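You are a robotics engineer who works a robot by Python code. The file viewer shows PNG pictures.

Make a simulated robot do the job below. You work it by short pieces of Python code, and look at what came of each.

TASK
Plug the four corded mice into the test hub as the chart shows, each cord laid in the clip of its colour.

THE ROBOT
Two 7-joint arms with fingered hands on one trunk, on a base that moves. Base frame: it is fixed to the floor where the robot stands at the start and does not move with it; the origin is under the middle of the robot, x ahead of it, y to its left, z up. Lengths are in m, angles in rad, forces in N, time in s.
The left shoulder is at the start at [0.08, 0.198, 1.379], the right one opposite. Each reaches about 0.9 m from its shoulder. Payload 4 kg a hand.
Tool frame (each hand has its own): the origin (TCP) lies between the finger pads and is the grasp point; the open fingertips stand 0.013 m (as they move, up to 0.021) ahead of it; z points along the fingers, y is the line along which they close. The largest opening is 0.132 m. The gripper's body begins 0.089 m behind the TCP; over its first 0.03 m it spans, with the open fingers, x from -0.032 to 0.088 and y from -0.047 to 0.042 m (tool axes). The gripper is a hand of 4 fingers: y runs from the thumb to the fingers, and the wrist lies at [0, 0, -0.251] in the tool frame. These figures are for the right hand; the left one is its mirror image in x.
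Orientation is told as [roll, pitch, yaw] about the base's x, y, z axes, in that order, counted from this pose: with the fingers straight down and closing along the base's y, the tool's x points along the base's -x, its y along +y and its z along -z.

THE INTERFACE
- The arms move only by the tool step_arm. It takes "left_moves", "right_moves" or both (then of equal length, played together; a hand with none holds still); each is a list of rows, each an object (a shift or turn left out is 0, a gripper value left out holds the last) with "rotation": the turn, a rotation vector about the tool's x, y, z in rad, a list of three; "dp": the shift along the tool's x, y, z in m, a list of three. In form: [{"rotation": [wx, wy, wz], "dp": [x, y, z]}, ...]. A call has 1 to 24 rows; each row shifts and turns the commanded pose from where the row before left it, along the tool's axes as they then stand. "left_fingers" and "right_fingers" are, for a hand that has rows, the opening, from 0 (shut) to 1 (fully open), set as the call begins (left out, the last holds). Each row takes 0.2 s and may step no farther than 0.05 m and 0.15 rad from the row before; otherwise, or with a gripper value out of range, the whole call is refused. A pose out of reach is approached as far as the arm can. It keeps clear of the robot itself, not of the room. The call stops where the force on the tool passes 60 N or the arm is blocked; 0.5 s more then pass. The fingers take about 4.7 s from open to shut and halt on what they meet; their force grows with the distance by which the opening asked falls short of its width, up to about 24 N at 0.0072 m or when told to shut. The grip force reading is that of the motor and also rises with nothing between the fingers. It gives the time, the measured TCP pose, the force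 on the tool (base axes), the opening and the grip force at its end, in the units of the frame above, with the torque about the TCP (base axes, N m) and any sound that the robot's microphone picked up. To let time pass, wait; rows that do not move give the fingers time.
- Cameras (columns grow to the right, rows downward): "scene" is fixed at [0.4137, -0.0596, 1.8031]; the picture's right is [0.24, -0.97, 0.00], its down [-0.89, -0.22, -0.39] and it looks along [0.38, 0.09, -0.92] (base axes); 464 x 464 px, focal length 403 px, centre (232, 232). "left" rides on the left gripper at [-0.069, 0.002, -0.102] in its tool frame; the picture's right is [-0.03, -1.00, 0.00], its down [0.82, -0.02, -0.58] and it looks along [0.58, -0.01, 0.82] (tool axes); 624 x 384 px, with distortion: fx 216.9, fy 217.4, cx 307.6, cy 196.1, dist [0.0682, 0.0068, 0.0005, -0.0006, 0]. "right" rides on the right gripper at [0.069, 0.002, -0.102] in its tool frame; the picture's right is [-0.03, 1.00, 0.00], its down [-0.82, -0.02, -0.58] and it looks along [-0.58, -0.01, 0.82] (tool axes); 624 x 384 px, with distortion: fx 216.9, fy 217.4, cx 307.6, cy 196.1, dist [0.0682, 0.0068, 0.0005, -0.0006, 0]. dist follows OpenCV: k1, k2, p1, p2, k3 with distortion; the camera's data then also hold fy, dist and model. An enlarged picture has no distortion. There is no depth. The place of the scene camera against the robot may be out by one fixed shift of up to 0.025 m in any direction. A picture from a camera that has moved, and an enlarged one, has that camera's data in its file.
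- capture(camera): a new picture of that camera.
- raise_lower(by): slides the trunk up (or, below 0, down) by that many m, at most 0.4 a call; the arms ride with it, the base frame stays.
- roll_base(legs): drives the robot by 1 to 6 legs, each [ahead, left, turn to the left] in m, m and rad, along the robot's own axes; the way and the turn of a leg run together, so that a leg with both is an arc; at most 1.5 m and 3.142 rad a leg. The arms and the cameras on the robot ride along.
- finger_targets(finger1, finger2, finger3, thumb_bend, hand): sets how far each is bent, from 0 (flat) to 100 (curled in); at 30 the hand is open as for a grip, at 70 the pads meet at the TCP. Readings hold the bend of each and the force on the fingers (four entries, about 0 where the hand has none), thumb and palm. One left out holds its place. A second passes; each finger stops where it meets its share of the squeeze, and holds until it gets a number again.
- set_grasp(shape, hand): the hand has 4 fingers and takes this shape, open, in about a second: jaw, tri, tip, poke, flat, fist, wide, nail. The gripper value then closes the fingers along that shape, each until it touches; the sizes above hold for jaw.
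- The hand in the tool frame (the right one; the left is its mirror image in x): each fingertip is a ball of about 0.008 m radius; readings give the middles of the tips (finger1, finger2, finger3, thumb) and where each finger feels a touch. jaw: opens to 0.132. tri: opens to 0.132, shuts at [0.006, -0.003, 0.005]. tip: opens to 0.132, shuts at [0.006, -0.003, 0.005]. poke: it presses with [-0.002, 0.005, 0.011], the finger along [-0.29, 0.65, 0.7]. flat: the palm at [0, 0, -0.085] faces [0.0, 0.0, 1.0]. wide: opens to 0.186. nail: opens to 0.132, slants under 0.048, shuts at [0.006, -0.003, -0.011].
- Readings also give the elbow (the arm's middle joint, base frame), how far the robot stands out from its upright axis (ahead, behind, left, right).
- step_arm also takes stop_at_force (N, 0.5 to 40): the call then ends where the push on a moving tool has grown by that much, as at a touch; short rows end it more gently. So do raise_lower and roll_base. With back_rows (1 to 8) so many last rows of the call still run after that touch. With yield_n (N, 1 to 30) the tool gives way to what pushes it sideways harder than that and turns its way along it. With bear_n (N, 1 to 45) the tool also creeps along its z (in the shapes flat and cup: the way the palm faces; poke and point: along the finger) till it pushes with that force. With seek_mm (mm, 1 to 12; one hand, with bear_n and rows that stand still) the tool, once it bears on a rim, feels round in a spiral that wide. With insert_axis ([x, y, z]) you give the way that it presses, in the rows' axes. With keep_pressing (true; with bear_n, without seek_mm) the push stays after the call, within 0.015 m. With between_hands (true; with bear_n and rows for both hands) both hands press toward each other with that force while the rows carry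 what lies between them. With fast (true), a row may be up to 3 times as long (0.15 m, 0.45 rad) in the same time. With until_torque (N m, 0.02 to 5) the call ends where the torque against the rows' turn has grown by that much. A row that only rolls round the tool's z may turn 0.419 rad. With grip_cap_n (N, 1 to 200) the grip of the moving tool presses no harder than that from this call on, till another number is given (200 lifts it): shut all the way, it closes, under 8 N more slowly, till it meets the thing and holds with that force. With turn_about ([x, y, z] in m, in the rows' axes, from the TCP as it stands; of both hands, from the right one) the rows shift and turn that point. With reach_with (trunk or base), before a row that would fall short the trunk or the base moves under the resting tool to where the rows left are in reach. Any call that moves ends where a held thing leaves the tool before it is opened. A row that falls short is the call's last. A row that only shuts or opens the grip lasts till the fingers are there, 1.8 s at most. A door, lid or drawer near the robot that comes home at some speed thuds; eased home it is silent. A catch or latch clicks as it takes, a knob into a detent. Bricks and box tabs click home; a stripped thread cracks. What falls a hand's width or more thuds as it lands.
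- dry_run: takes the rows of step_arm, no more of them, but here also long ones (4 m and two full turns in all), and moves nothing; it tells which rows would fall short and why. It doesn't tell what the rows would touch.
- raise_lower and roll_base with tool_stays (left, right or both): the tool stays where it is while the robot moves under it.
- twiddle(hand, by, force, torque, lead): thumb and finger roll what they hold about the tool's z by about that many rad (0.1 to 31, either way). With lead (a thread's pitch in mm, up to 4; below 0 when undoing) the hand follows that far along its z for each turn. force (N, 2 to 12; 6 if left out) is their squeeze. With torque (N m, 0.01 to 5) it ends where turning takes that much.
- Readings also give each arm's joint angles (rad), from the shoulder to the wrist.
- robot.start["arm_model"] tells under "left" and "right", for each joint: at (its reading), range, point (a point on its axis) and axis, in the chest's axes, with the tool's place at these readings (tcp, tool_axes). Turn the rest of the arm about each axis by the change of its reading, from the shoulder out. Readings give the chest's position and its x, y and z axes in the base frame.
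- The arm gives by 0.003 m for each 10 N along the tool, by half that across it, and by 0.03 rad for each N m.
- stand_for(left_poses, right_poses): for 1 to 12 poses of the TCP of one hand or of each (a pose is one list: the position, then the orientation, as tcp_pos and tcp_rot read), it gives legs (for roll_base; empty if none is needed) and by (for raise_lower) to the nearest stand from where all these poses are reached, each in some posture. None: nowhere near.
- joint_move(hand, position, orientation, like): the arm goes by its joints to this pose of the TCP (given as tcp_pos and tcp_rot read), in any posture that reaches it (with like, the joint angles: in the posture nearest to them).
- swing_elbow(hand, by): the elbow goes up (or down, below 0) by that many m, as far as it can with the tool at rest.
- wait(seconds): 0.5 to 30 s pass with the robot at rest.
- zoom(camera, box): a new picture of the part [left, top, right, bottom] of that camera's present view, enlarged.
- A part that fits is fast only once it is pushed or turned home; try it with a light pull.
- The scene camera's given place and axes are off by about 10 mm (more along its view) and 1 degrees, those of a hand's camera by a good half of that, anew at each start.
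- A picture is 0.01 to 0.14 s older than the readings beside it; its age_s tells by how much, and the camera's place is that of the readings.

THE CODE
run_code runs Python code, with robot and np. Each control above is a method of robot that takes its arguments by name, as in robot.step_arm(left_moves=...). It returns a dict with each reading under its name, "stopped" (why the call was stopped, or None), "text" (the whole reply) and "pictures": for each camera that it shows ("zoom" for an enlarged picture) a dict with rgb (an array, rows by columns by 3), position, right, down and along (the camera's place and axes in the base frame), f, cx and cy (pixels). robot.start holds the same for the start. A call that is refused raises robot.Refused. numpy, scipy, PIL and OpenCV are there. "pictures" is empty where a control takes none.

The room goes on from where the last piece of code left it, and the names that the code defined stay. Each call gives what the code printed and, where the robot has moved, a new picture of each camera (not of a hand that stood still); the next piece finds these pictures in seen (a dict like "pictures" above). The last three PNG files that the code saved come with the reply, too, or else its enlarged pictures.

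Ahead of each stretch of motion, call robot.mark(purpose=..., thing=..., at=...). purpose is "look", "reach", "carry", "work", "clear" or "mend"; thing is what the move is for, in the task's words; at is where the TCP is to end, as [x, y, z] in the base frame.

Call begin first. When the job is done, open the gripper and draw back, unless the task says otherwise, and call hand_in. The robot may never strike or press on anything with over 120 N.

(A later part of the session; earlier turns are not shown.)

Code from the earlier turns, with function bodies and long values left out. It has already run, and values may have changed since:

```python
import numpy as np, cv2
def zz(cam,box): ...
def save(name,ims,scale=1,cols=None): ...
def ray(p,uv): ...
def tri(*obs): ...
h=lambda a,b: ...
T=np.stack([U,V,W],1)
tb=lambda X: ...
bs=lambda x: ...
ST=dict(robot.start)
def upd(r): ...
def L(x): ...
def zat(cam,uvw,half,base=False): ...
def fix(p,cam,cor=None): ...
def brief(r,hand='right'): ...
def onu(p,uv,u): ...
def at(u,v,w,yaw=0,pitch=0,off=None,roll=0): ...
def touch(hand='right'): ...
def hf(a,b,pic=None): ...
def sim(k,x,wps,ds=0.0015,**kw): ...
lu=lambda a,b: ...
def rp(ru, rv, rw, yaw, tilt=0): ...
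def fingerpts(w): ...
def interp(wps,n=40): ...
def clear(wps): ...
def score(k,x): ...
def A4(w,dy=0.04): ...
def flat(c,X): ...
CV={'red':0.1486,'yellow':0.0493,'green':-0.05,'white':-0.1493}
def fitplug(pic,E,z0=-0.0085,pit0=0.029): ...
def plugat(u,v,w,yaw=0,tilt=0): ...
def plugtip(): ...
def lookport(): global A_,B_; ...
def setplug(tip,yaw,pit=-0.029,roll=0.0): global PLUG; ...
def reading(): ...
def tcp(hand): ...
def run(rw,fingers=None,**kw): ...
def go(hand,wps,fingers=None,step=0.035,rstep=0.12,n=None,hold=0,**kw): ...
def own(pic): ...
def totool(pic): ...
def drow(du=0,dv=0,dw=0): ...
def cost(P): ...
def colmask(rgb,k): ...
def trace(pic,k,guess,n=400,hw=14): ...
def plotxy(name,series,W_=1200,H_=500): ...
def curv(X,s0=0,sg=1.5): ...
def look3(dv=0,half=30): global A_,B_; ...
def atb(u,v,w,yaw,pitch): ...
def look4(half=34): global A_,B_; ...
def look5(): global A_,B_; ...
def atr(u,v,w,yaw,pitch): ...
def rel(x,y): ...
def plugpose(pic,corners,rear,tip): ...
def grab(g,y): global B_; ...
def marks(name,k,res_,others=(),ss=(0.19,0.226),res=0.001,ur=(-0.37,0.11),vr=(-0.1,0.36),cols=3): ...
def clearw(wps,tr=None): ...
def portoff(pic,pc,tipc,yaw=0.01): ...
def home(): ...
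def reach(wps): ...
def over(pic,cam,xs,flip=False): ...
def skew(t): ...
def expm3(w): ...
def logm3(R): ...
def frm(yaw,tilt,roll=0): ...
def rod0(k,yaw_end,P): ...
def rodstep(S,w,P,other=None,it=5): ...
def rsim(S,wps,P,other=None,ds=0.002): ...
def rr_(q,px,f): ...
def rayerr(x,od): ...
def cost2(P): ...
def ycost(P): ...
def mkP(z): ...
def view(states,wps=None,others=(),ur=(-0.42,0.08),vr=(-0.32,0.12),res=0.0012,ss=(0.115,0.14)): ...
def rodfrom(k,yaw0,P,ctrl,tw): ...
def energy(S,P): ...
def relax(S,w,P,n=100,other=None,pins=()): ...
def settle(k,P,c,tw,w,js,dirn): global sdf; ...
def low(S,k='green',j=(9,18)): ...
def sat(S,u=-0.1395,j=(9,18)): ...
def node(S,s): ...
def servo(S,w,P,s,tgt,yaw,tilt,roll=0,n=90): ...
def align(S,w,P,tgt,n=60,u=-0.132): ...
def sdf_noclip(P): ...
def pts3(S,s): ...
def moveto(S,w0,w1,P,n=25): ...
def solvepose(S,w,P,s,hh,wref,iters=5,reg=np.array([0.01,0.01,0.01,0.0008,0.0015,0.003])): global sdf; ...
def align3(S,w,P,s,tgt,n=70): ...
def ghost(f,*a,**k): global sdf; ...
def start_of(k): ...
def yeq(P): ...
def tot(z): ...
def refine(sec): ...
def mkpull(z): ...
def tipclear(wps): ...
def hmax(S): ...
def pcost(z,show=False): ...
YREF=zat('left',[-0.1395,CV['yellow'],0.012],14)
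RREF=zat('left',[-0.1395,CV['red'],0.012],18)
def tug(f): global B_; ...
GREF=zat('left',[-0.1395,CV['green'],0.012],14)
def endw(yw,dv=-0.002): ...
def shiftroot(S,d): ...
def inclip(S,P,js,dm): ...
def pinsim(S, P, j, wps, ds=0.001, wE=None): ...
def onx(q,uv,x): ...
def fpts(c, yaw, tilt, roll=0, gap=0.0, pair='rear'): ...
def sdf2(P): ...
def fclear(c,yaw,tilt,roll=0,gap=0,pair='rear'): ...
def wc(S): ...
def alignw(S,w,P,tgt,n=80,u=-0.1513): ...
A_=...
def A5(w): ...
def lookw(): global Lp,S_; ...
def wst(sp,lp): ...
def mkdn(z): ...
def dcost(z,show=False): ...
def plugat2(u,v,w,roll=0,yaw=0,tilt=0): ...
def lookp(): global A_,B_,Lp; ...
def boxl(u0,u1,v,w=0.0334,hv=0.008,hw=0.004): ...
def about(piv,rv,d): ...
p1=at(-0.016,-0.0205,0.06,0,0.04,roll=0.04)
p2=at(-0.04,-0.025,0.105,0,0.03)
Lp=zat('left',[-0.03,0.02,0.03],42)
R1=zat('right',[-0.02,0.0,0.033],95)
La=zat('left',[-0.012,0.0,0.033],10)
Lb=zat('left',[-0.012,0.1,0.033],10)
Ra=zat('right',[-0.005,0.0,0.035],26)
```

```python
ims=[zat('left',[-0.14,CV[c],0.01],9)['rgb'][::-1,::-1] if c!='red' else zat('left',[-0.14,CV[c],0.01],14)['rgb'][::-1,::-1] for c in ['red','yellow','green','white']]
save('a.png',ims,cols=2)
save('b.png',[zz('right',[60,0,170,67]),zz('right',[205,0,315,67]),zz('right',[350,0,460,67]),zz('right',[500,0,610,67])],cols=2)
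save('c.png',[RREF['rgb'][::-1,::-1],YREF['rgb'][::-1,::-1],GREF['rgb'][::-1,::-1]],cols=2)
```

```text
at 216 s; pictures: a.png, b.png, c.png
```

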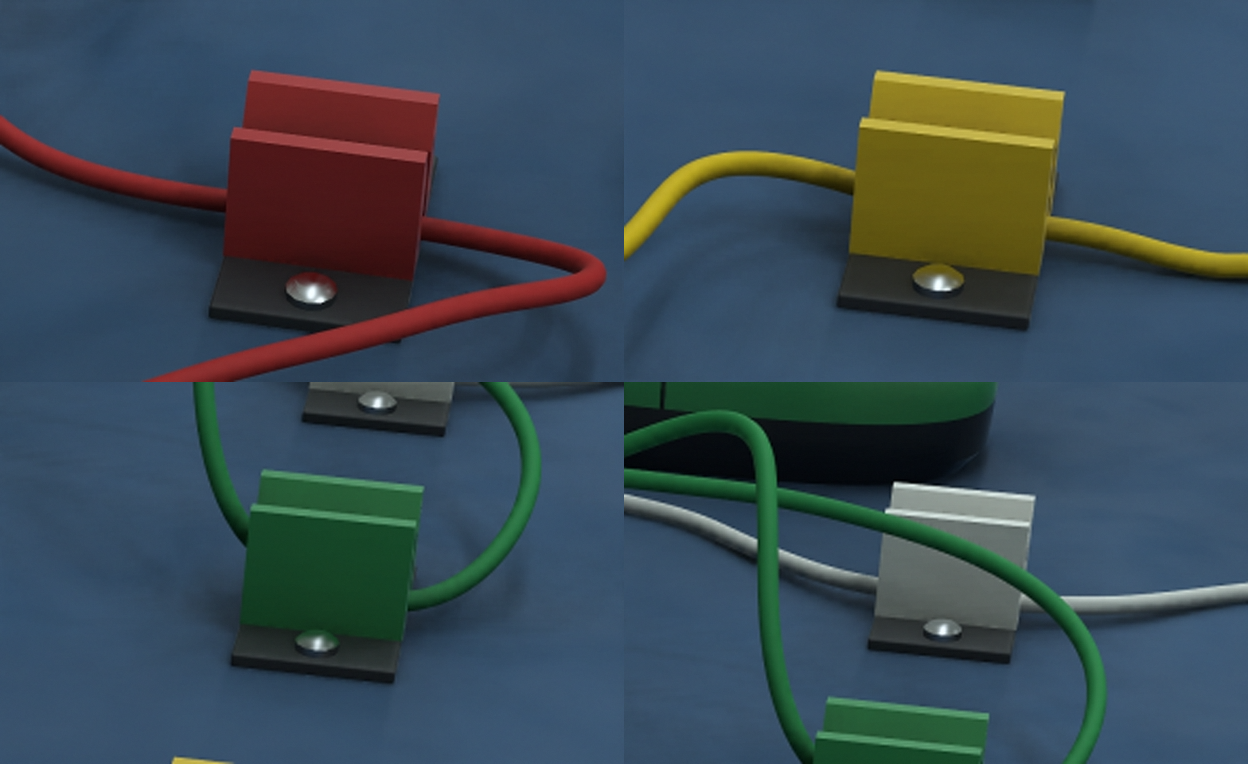

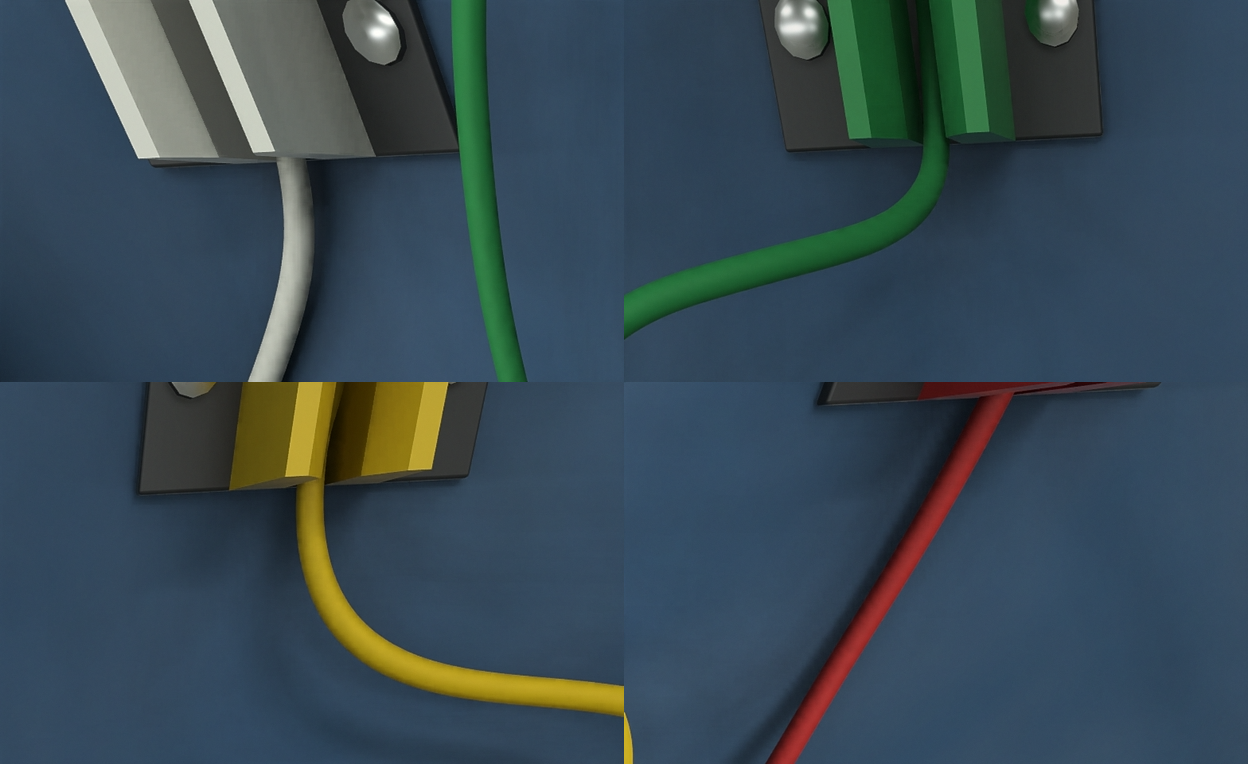

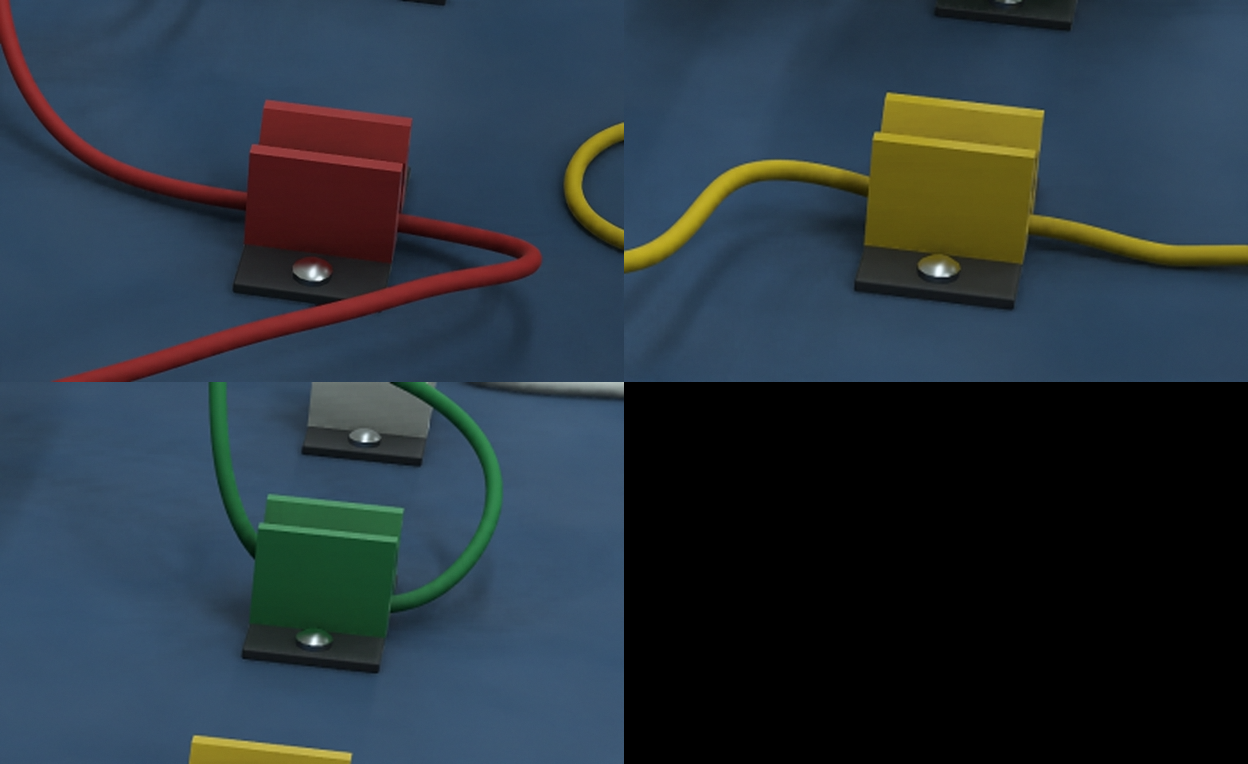

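```python
print(ST['right_bend'],ST['right_fingertips'])
robot.mark(purpose='mend',thing='plug of the red mouse (set it straight in port 3)',at=L(bs([-0.033,0.0196,0.036])))
r=upd(robot.finger_targets(finger1=63,finger2=63,finger3=63,thumb_bend=63,hand='right'));brief(r);print(ST['right_bend'],ST['right_shape']);touch()
Lp=zat('left',[-0.05,0.0,0.09],42);save('a.png',[Lp['rgb'][::-1,::-1]],scale=2)
```

```text
[69.0, 69.0, 69.0, 54.0] [[0.018, 0.0181, -0.0113], [-0.0181, 0.0197, -0.0107], [-0.0177, -0.0191, -0.0109], [0.0179, -0.0188, -0.0106]]
t 216.8 stopped: None | uvw [-0.0586 -0.0247  0.1022] rpy [ 0.0007  0.0292 -0.0008] | F [-0.4165 -0.5259  0.7   ] | gap 0.0033 grip 0.0 [0.1, 0.0, 0.0, 0.1, 0.1, 0.0]
[73.0, 73.0, 73.0, 64.0] fingers
tips [[0.0189, 0.0073, -0.0058], [-0.018, 0.0073, -0.0064], [-0.0183, -0.008, -0.0057], [0.0187, -0.01, -0.0047]] 
 []
at 217 s; pictures: scene, right, a.png
```

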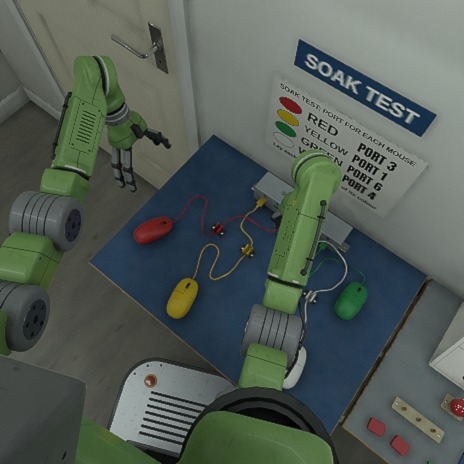

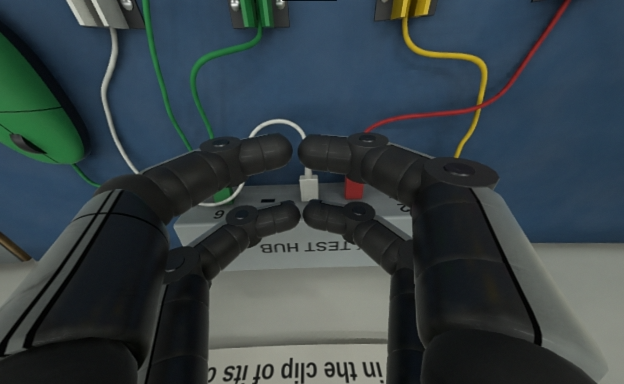

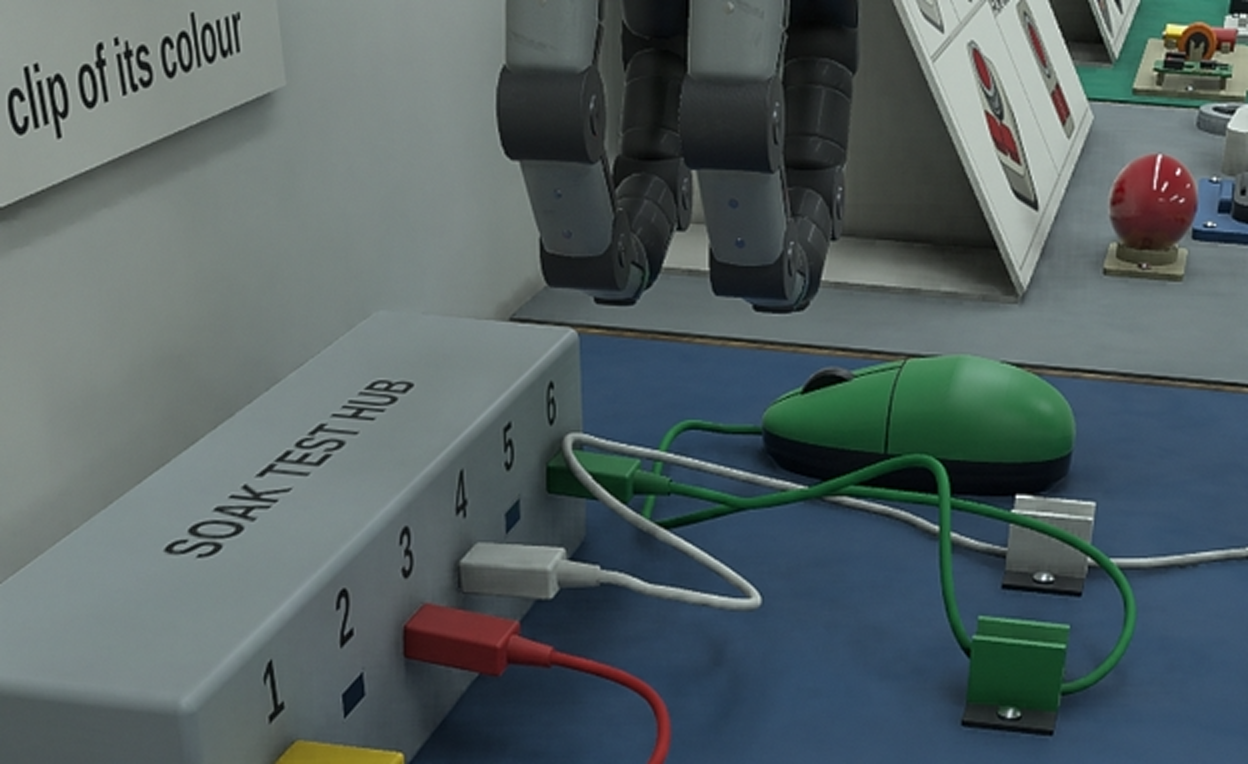

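```python
c=robot.capture(camera='right');print(c['text'][:1500]);save('a.png',[c['pictures']['right']],scale=2)
```

```text
taken
at 217 s; pictures: a.png
```

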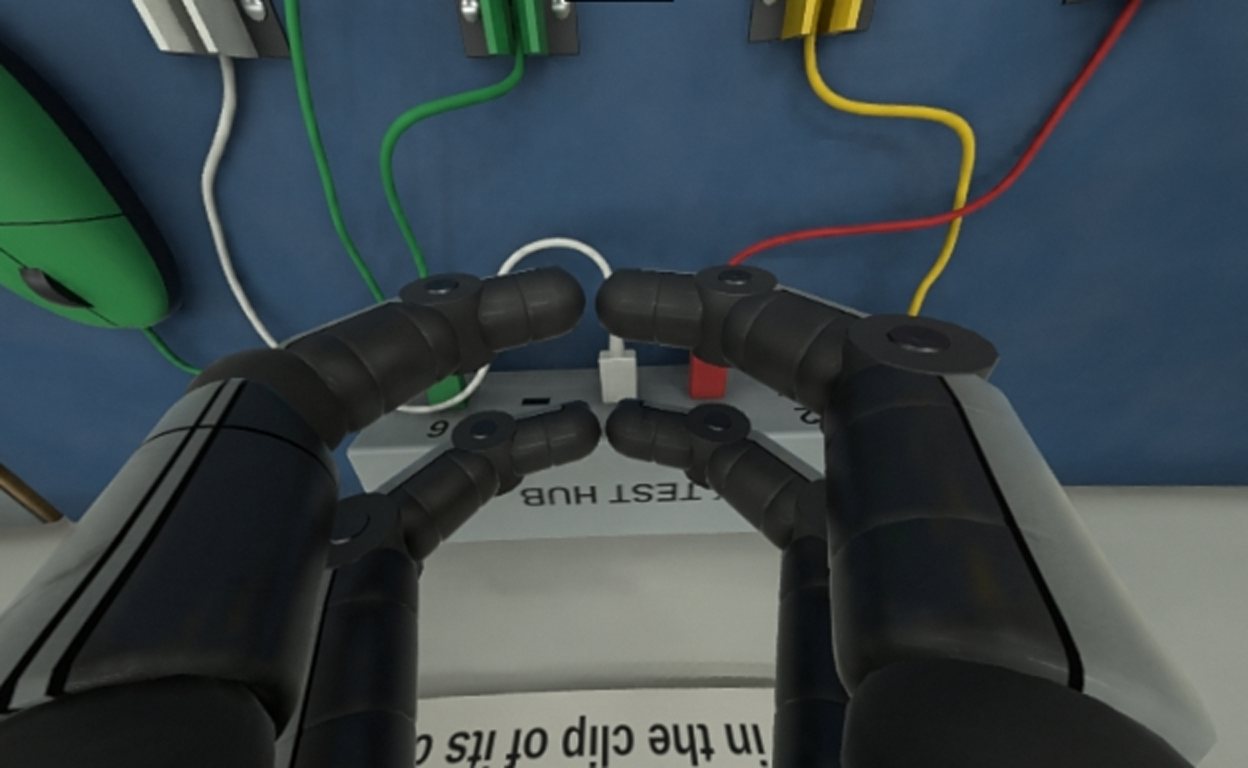

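```python
JB=np.array([-0.018,0,0.005])
p1=at(-0.022,0.008,0.075,0,-0.03,JB);p2=at(-0.015,0.0196,0.049,0,-0.06,JB)
robot.mark(purpose='mend',thing='plug of the red mouse (set it straight in port 3)',at=L(p2[0]))
r=upd(robot.set_grasp(shape='jaw',hand='right'));print(r['stopped'],ST['right_finger_gap'])
r=go('right',[p1,p2],n=19,fingers=0.024/0.132,stop_at_force=6);touch();lookp()
```

```text
None 0.1232
planned [-0.0333  0.0196  0.0529] read-planned [-0.001  -0.0008 -0.0003]
t 222.4 stopped: None | uvw [-0.0336  0.0194  0.0528] rpy [ 0.0014 -0.0594 -0.0012] | F [0.7612 0.0246 0.    ] | gap 0.0241 grip 0.0 [0.0, 0.0, 0.0, 0.0, 0.0, 0.0]
    right joints allow a turn about the tool's z of: [1.745, -4.363]
tips [[0.0179, 0.02, 0.006], [-0.0182, 0.0198, 0.0054], [-0.0179, -0.0189, 0.0053], [0.0196, -0.0199, 0.0053]] 
 []
at 222 s; pictures: scene, right, a.png, b.png, c.png
```

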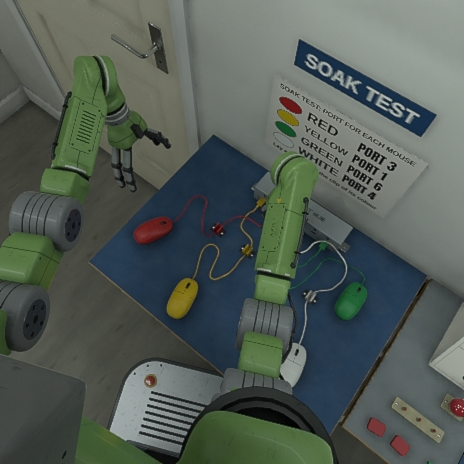

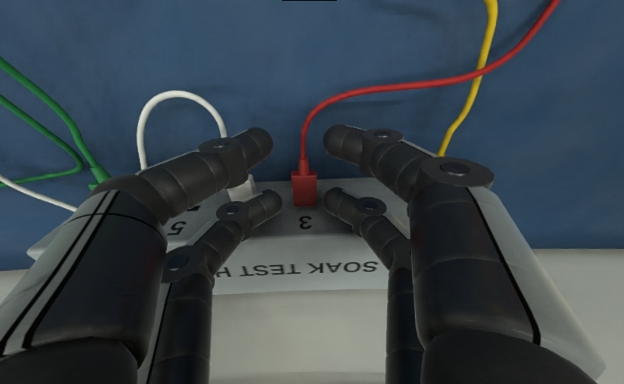

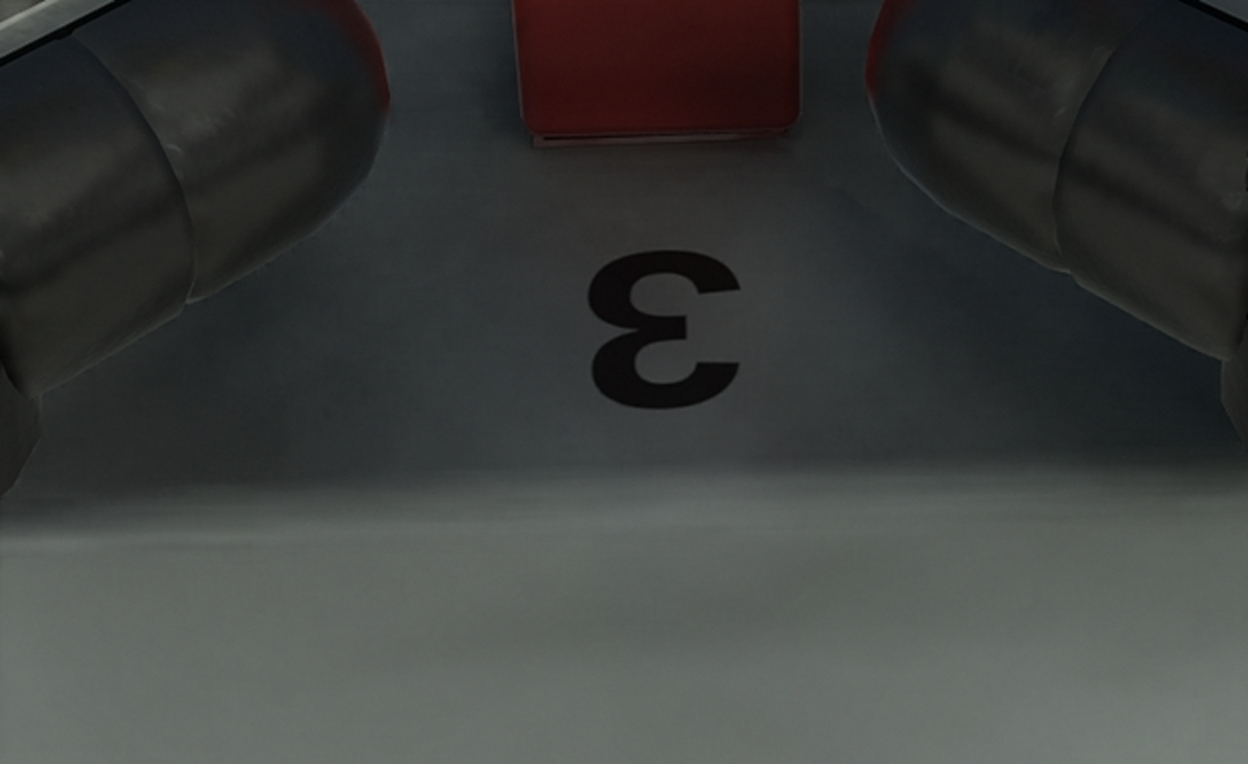

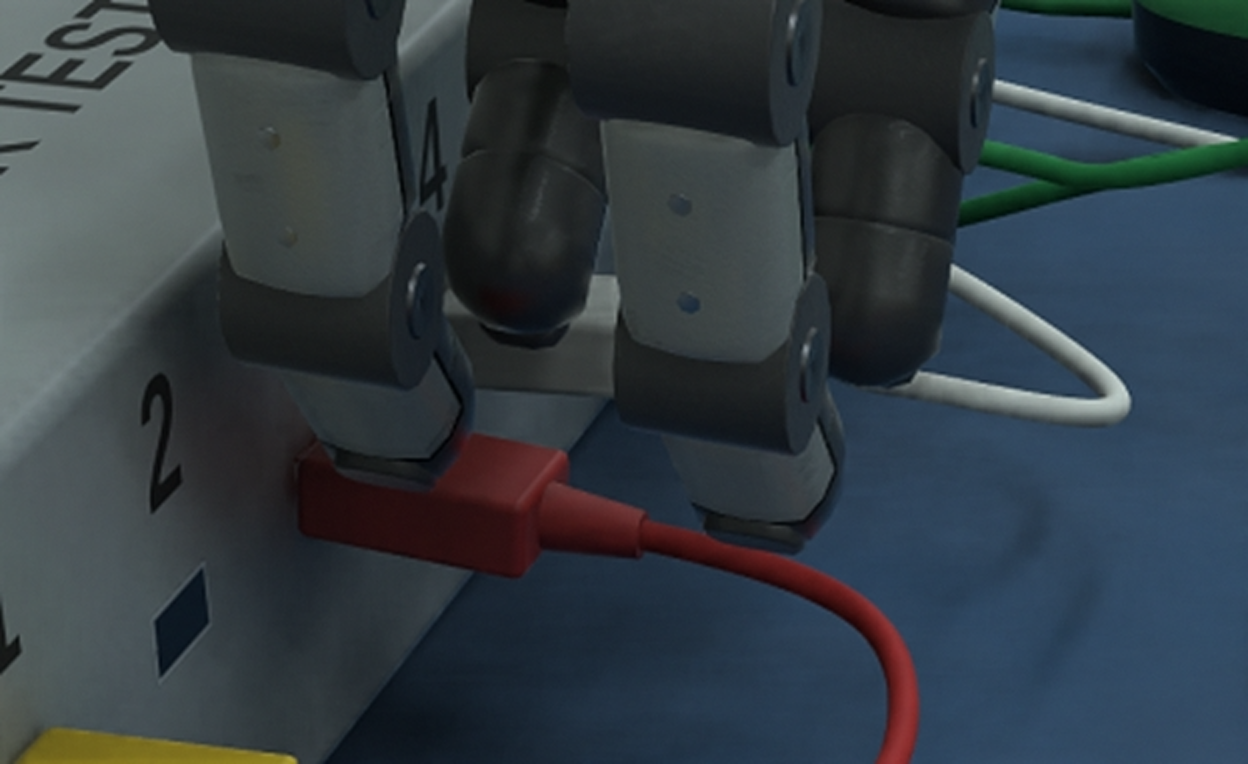

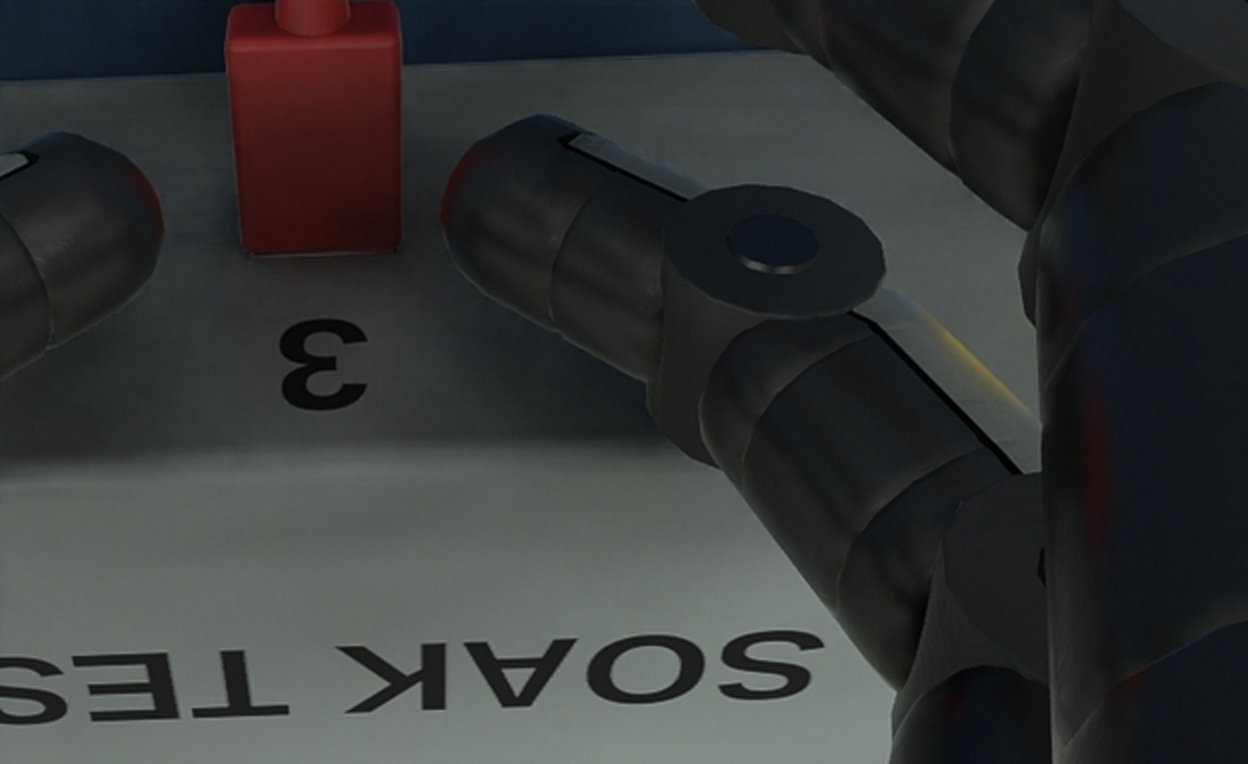

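```python
q=totool(A_);o,d=ray(q,h(775,250));k=o+d*(-0.0092-o[0])/d[0];print('knuckle',k)
q=own(A_)
print('red top rear',[onu(q,h(*uv),-0.0237) for uv in [(226,42),(402,37)]])
print('frame top',[onu(q,h(*uv),0.0005) for uv in [(248,261),(395,256)]])
print('hub bottom',onu(q,h(500,69),0.0005),'top',onu(q,h(500,450),0.002))
b=np.array([0.0198,0.0054]);kk=k[1:]
for dz in [-0.0045-0.003,-0.0045-0.002]:
    c=np.array([0.032,dz]);t=np.clip((c-b)@(kk-b)/((kk-b)@(kk-b)),0,1);print(dz,np.linalg.norm(c-b-t*(kk-b))-0.0085,np.linalg.norm(c-kk)-0.0095, dz-kk[1]-0.0095)
```

```text
knuckle [-0.0092  0.0358 -0.0125]
red top rear [array([-0.0237,  0.0135,  0.0339]), array([-0.0237,  0.0293,  0.0341])]
frame top [array([0.0005, 0.0137, 0.0365]), array([0.0005, 0.0283, 0.0365])]
hub bottom [0.0005 0.0415 0.0049] top [0.002  0.0365 0.0606]
-0.0075 -0.007994809886262654 -0.003175154974705942 -0.004461454526127255
-0.0065 -0.007328640894963966 -0.0023529197890514416 -0.0034614545261272547
at 222 s; pictures: none, as the robot has not moved
```

```python
p1=at(-0.031,0.0207,0.045,0,0.13,JB,-0.09);p2=at(-0.0345,0.0207,0.0302,0,0.18,JB,-0.12)
robot.mark(purpose='mend',thing='plug of the red mouse (set it straight in port 3)',at=L(p2[0]))
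r=go('right',[p1,p2],step=0.005,rstep=0.06,fingers=0.012/0.132,stop_at_force=4);touch()
def lookr():
    global A_,Lp
    A_=zat('right',[-0.025,0.012,0.032],45);Lp=zat('left',[-0.035,0.01,0.036],17);save('a.png',[A_],scale=2);save('b.png',[Lp['rgb'][::-1,::-1]],scale=2)
lookr()
```

```text
planned [-0.0513  0.0213  0.0383] read-planned [-0.0001 -0.0012 -0.0003]
t 224.5 stopped: None | uvw [-0.0514  0.0209  0.0382] rpy [-0.1208  0.1787  0.0004] | F [-0.193  -0.5318  0.3   ] | gap 0.012 grip 0.0 [0.0, 0.1, 0.1, 0.1, 0.0, 0.0]
    right joints allow a turn about the tool's z of: [1.92, -4.363]
tips [[0.0181, 0.014, 0.0048], [-0.0187, 0.0136, 0.0049], [-0.0184, -0.0134, 0.0051], [0.0189, -0.0141, 0.005]] 
 []
at 224 s; pictures: scene, right, a.png, b.png
```

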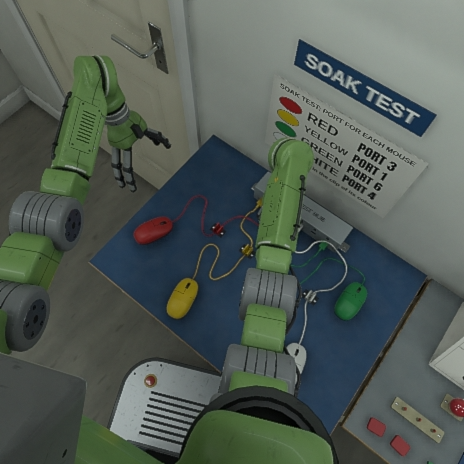

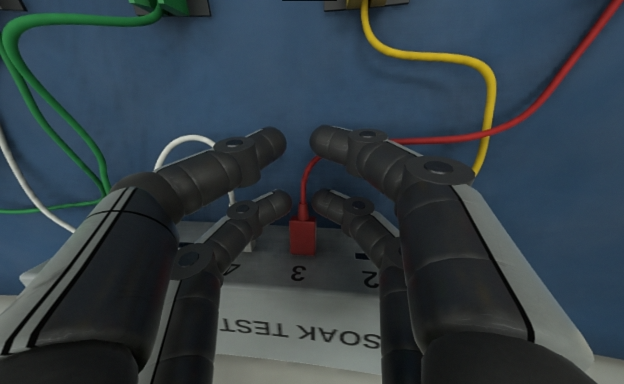

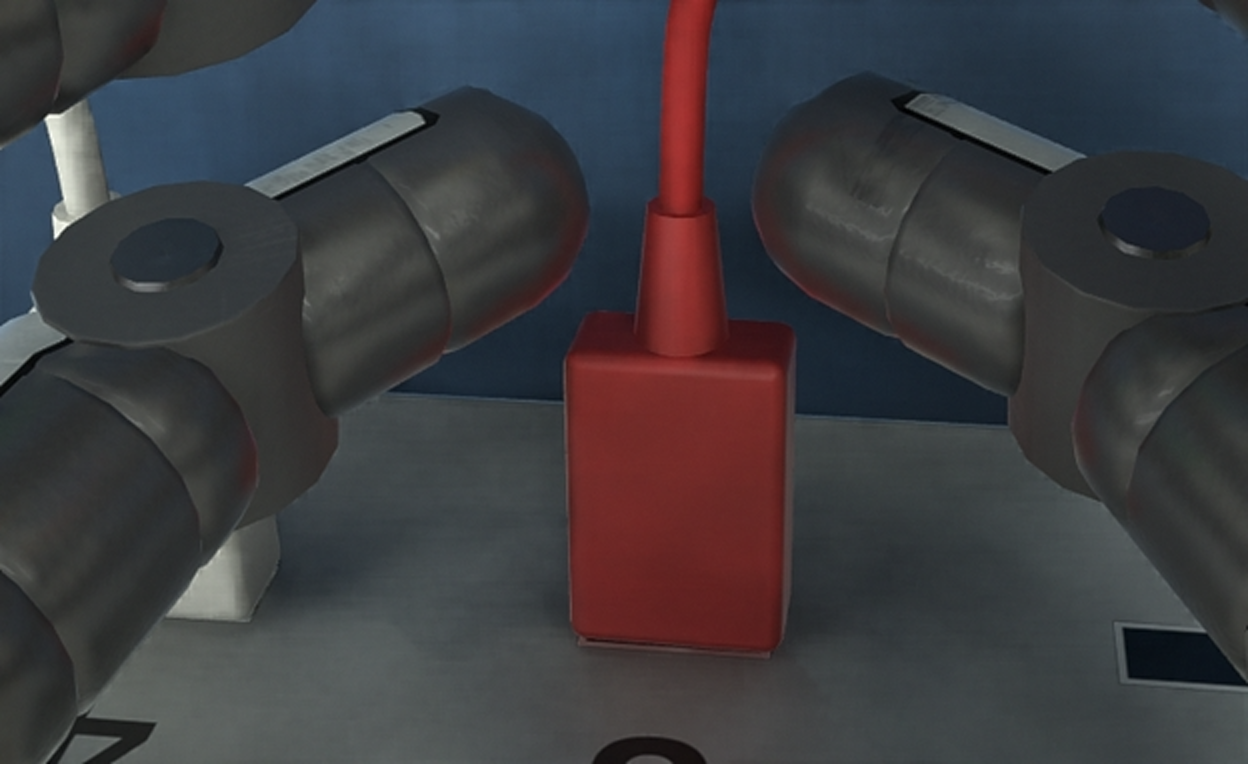

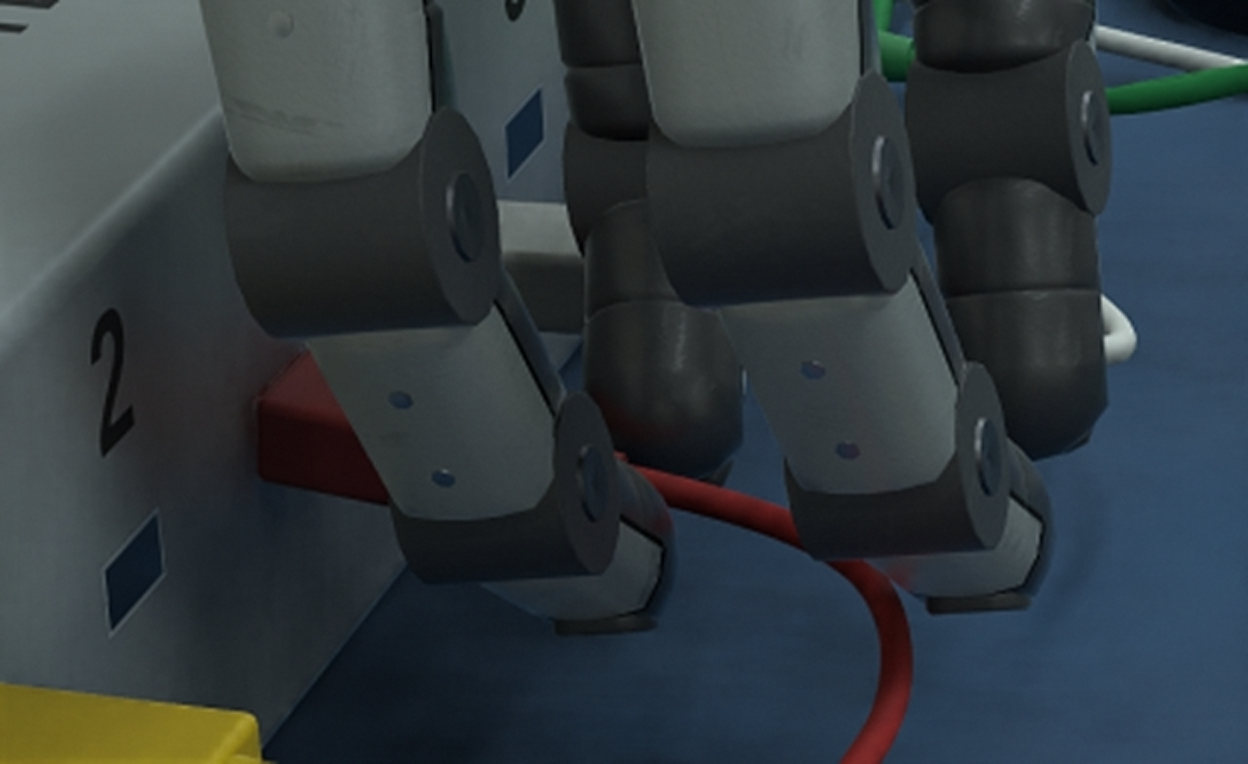

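```python
X,e=tri((own(A_),h(681,205)),(fix(Lp,'left'),hf(622,468)));p,R=tcp('right');print('relief end',tb(X),e,'ball',tb(p+R@JB))
robot.mark(purpose='mend',thing='plug of the red mouse (press it home, straight)',at=L(p+T@[0.006,0.0005,0.0025]))
r=run([drow(0.0015,0.0003,-0.0003),drow(0.002,0.0002,-0.0003),drow(0.0018),drow(0.0015,0,0.0003),drow(0.0011,0,0.001),drow(0.0011,0,0.001),drow(0.0011,0,0.0009),drow(0.001),drow(),drow()],fingers=0.006/0.132,stop_at_force=14);touch();print(r.get('right_mean force'));lookr()
```

```text
relief end [-0.0343  0.0215  0.0307] [np.float64(0.00036805361222790555), np.float64(0.00036805361222800665)] ball [-0.0345  0.0203  0.0301]
planned [-0.0403  0.0214  0.0408] read-planned [-0.0009 -0.0014 -0.0002]
t 227.0 stopped: None | uvw [-0.0405  0.021   0.0408] rpy [-0.1211  0.178   0.0006] | F [-2.0236 -0.394  -0.2   ] | gap 0.0074 grip 0.0 [0.0, 3.2, 3.6, 0.0, 0.0, 0.0]
    right joints allow a turn about the tool's z of: [1.92, -4.363]
tips [[0.0183, 0.0104, 0.0051], [-0.018, 0.0141, 0.0063], [-0.018, -0.0148, 0.0056], [0.0192, -0.0109, 0.0052]] 
 ['right_touch: [-, [-0.0197, 0.0078, 0.0072], [-0.0185, -0.0083, 0.0056], -]']
[-2.52, 0.53, -0.14]
at 227 s; pictures: scene, right, a.png, b.png
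```

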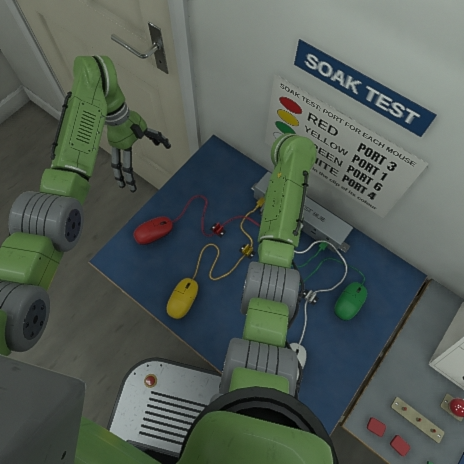

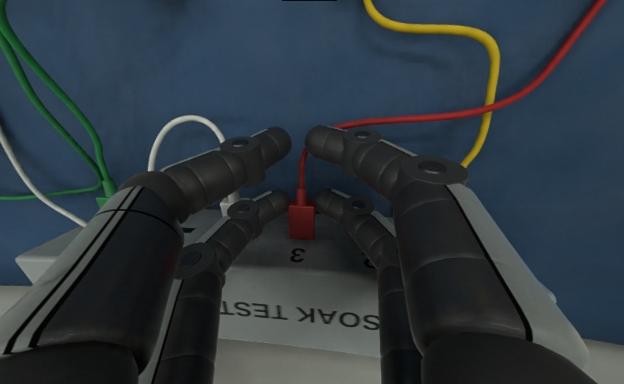

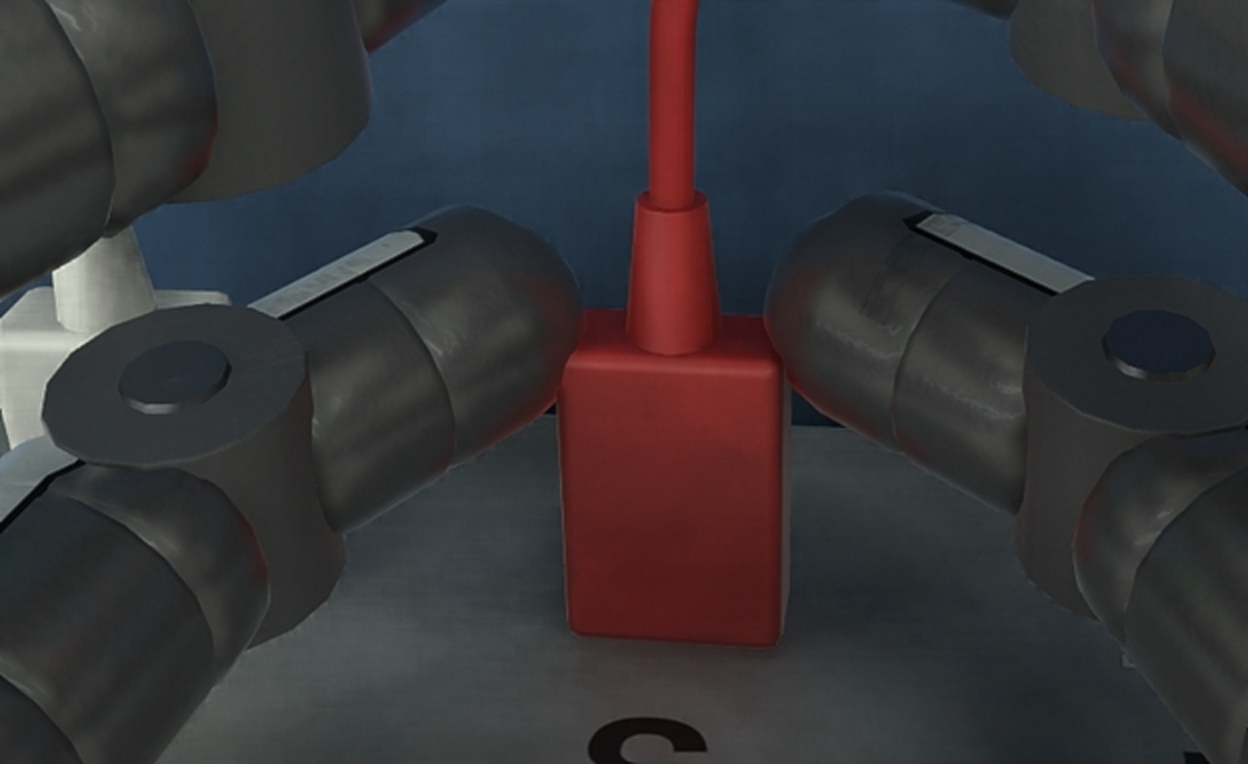

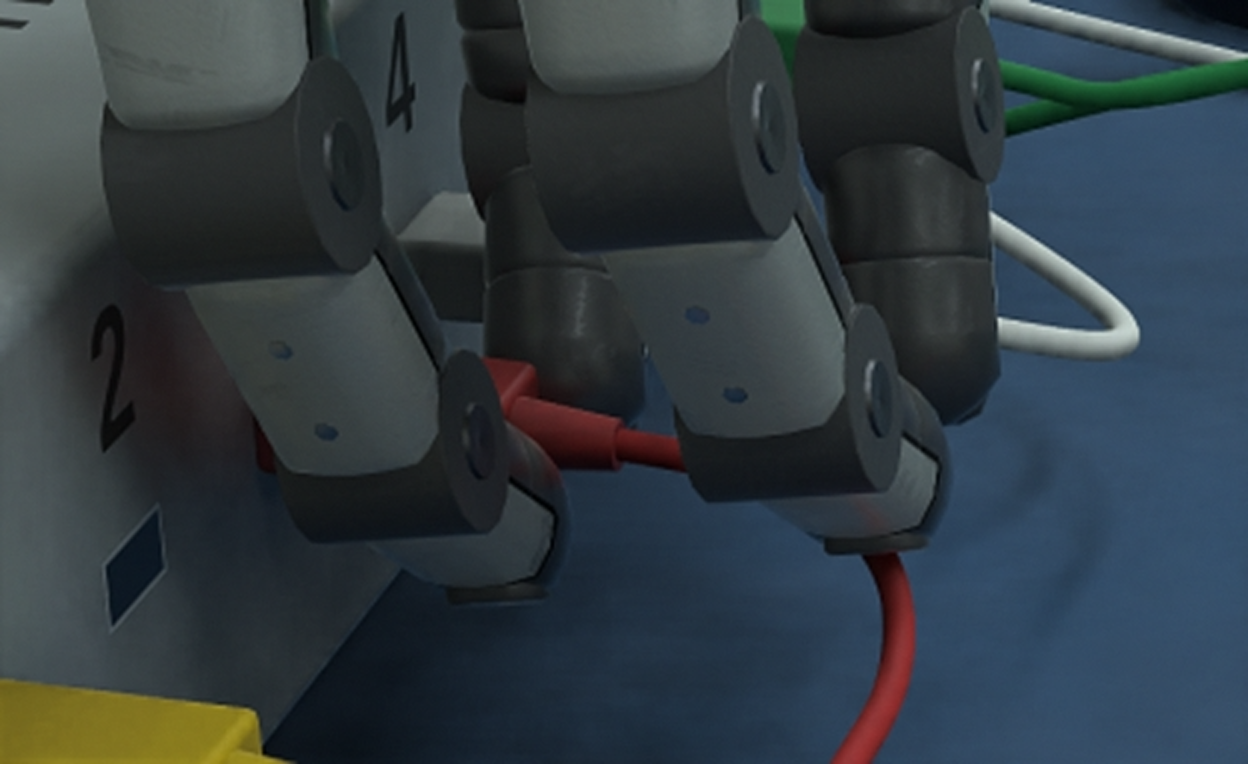

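```python
robot.mark(purpose='mend',thing='plug of the red mouse (press it home, straight)',at=L(tcp('right')[0]+T@[0.003,0,0]))
r=run([drow(0.0015),drow(0.001),drow(0.0008),drow(0.0008),drow(0.0008),drow(),drow()],fingers=0,grip_cap_n=16,stop_at_force=11);touch();print(r.get('right_mean force'));lookr()
```

```text
planned [-0.0356  0.021   0.0408] read-planned [-0.0009  0.0006 -0.0005]
t 228.6 stopped: None | uvw [-0.0359  0.0212  0.0406] rpy [-0.1212  0.1775  0.0009] | F [-3.7024 -1.2891 -0.1   ] | gap 0.0001 grip 16.4 [0.0, 15.0, 16.2, 0.0, 0.1, 0.0]
    right joints allow a turn about the tool's z of: [1.92, -4.363]
tips [[0.0182, 0.0055, 0.0049], [-0.0184, 0.013, 0.0049], [-0.0176, -0.0125, 0.0062], [0.0191, -0.0041, 0.006]] 
 ['right_touch: [-, [-0.0188, 0.0078, 0.0059], [-0.0182, -0.0076, 0.0062], -]']
[-2.6, 0.36, -0.22]
at 229 s; pictures: scene, right, a.png, b.png
```

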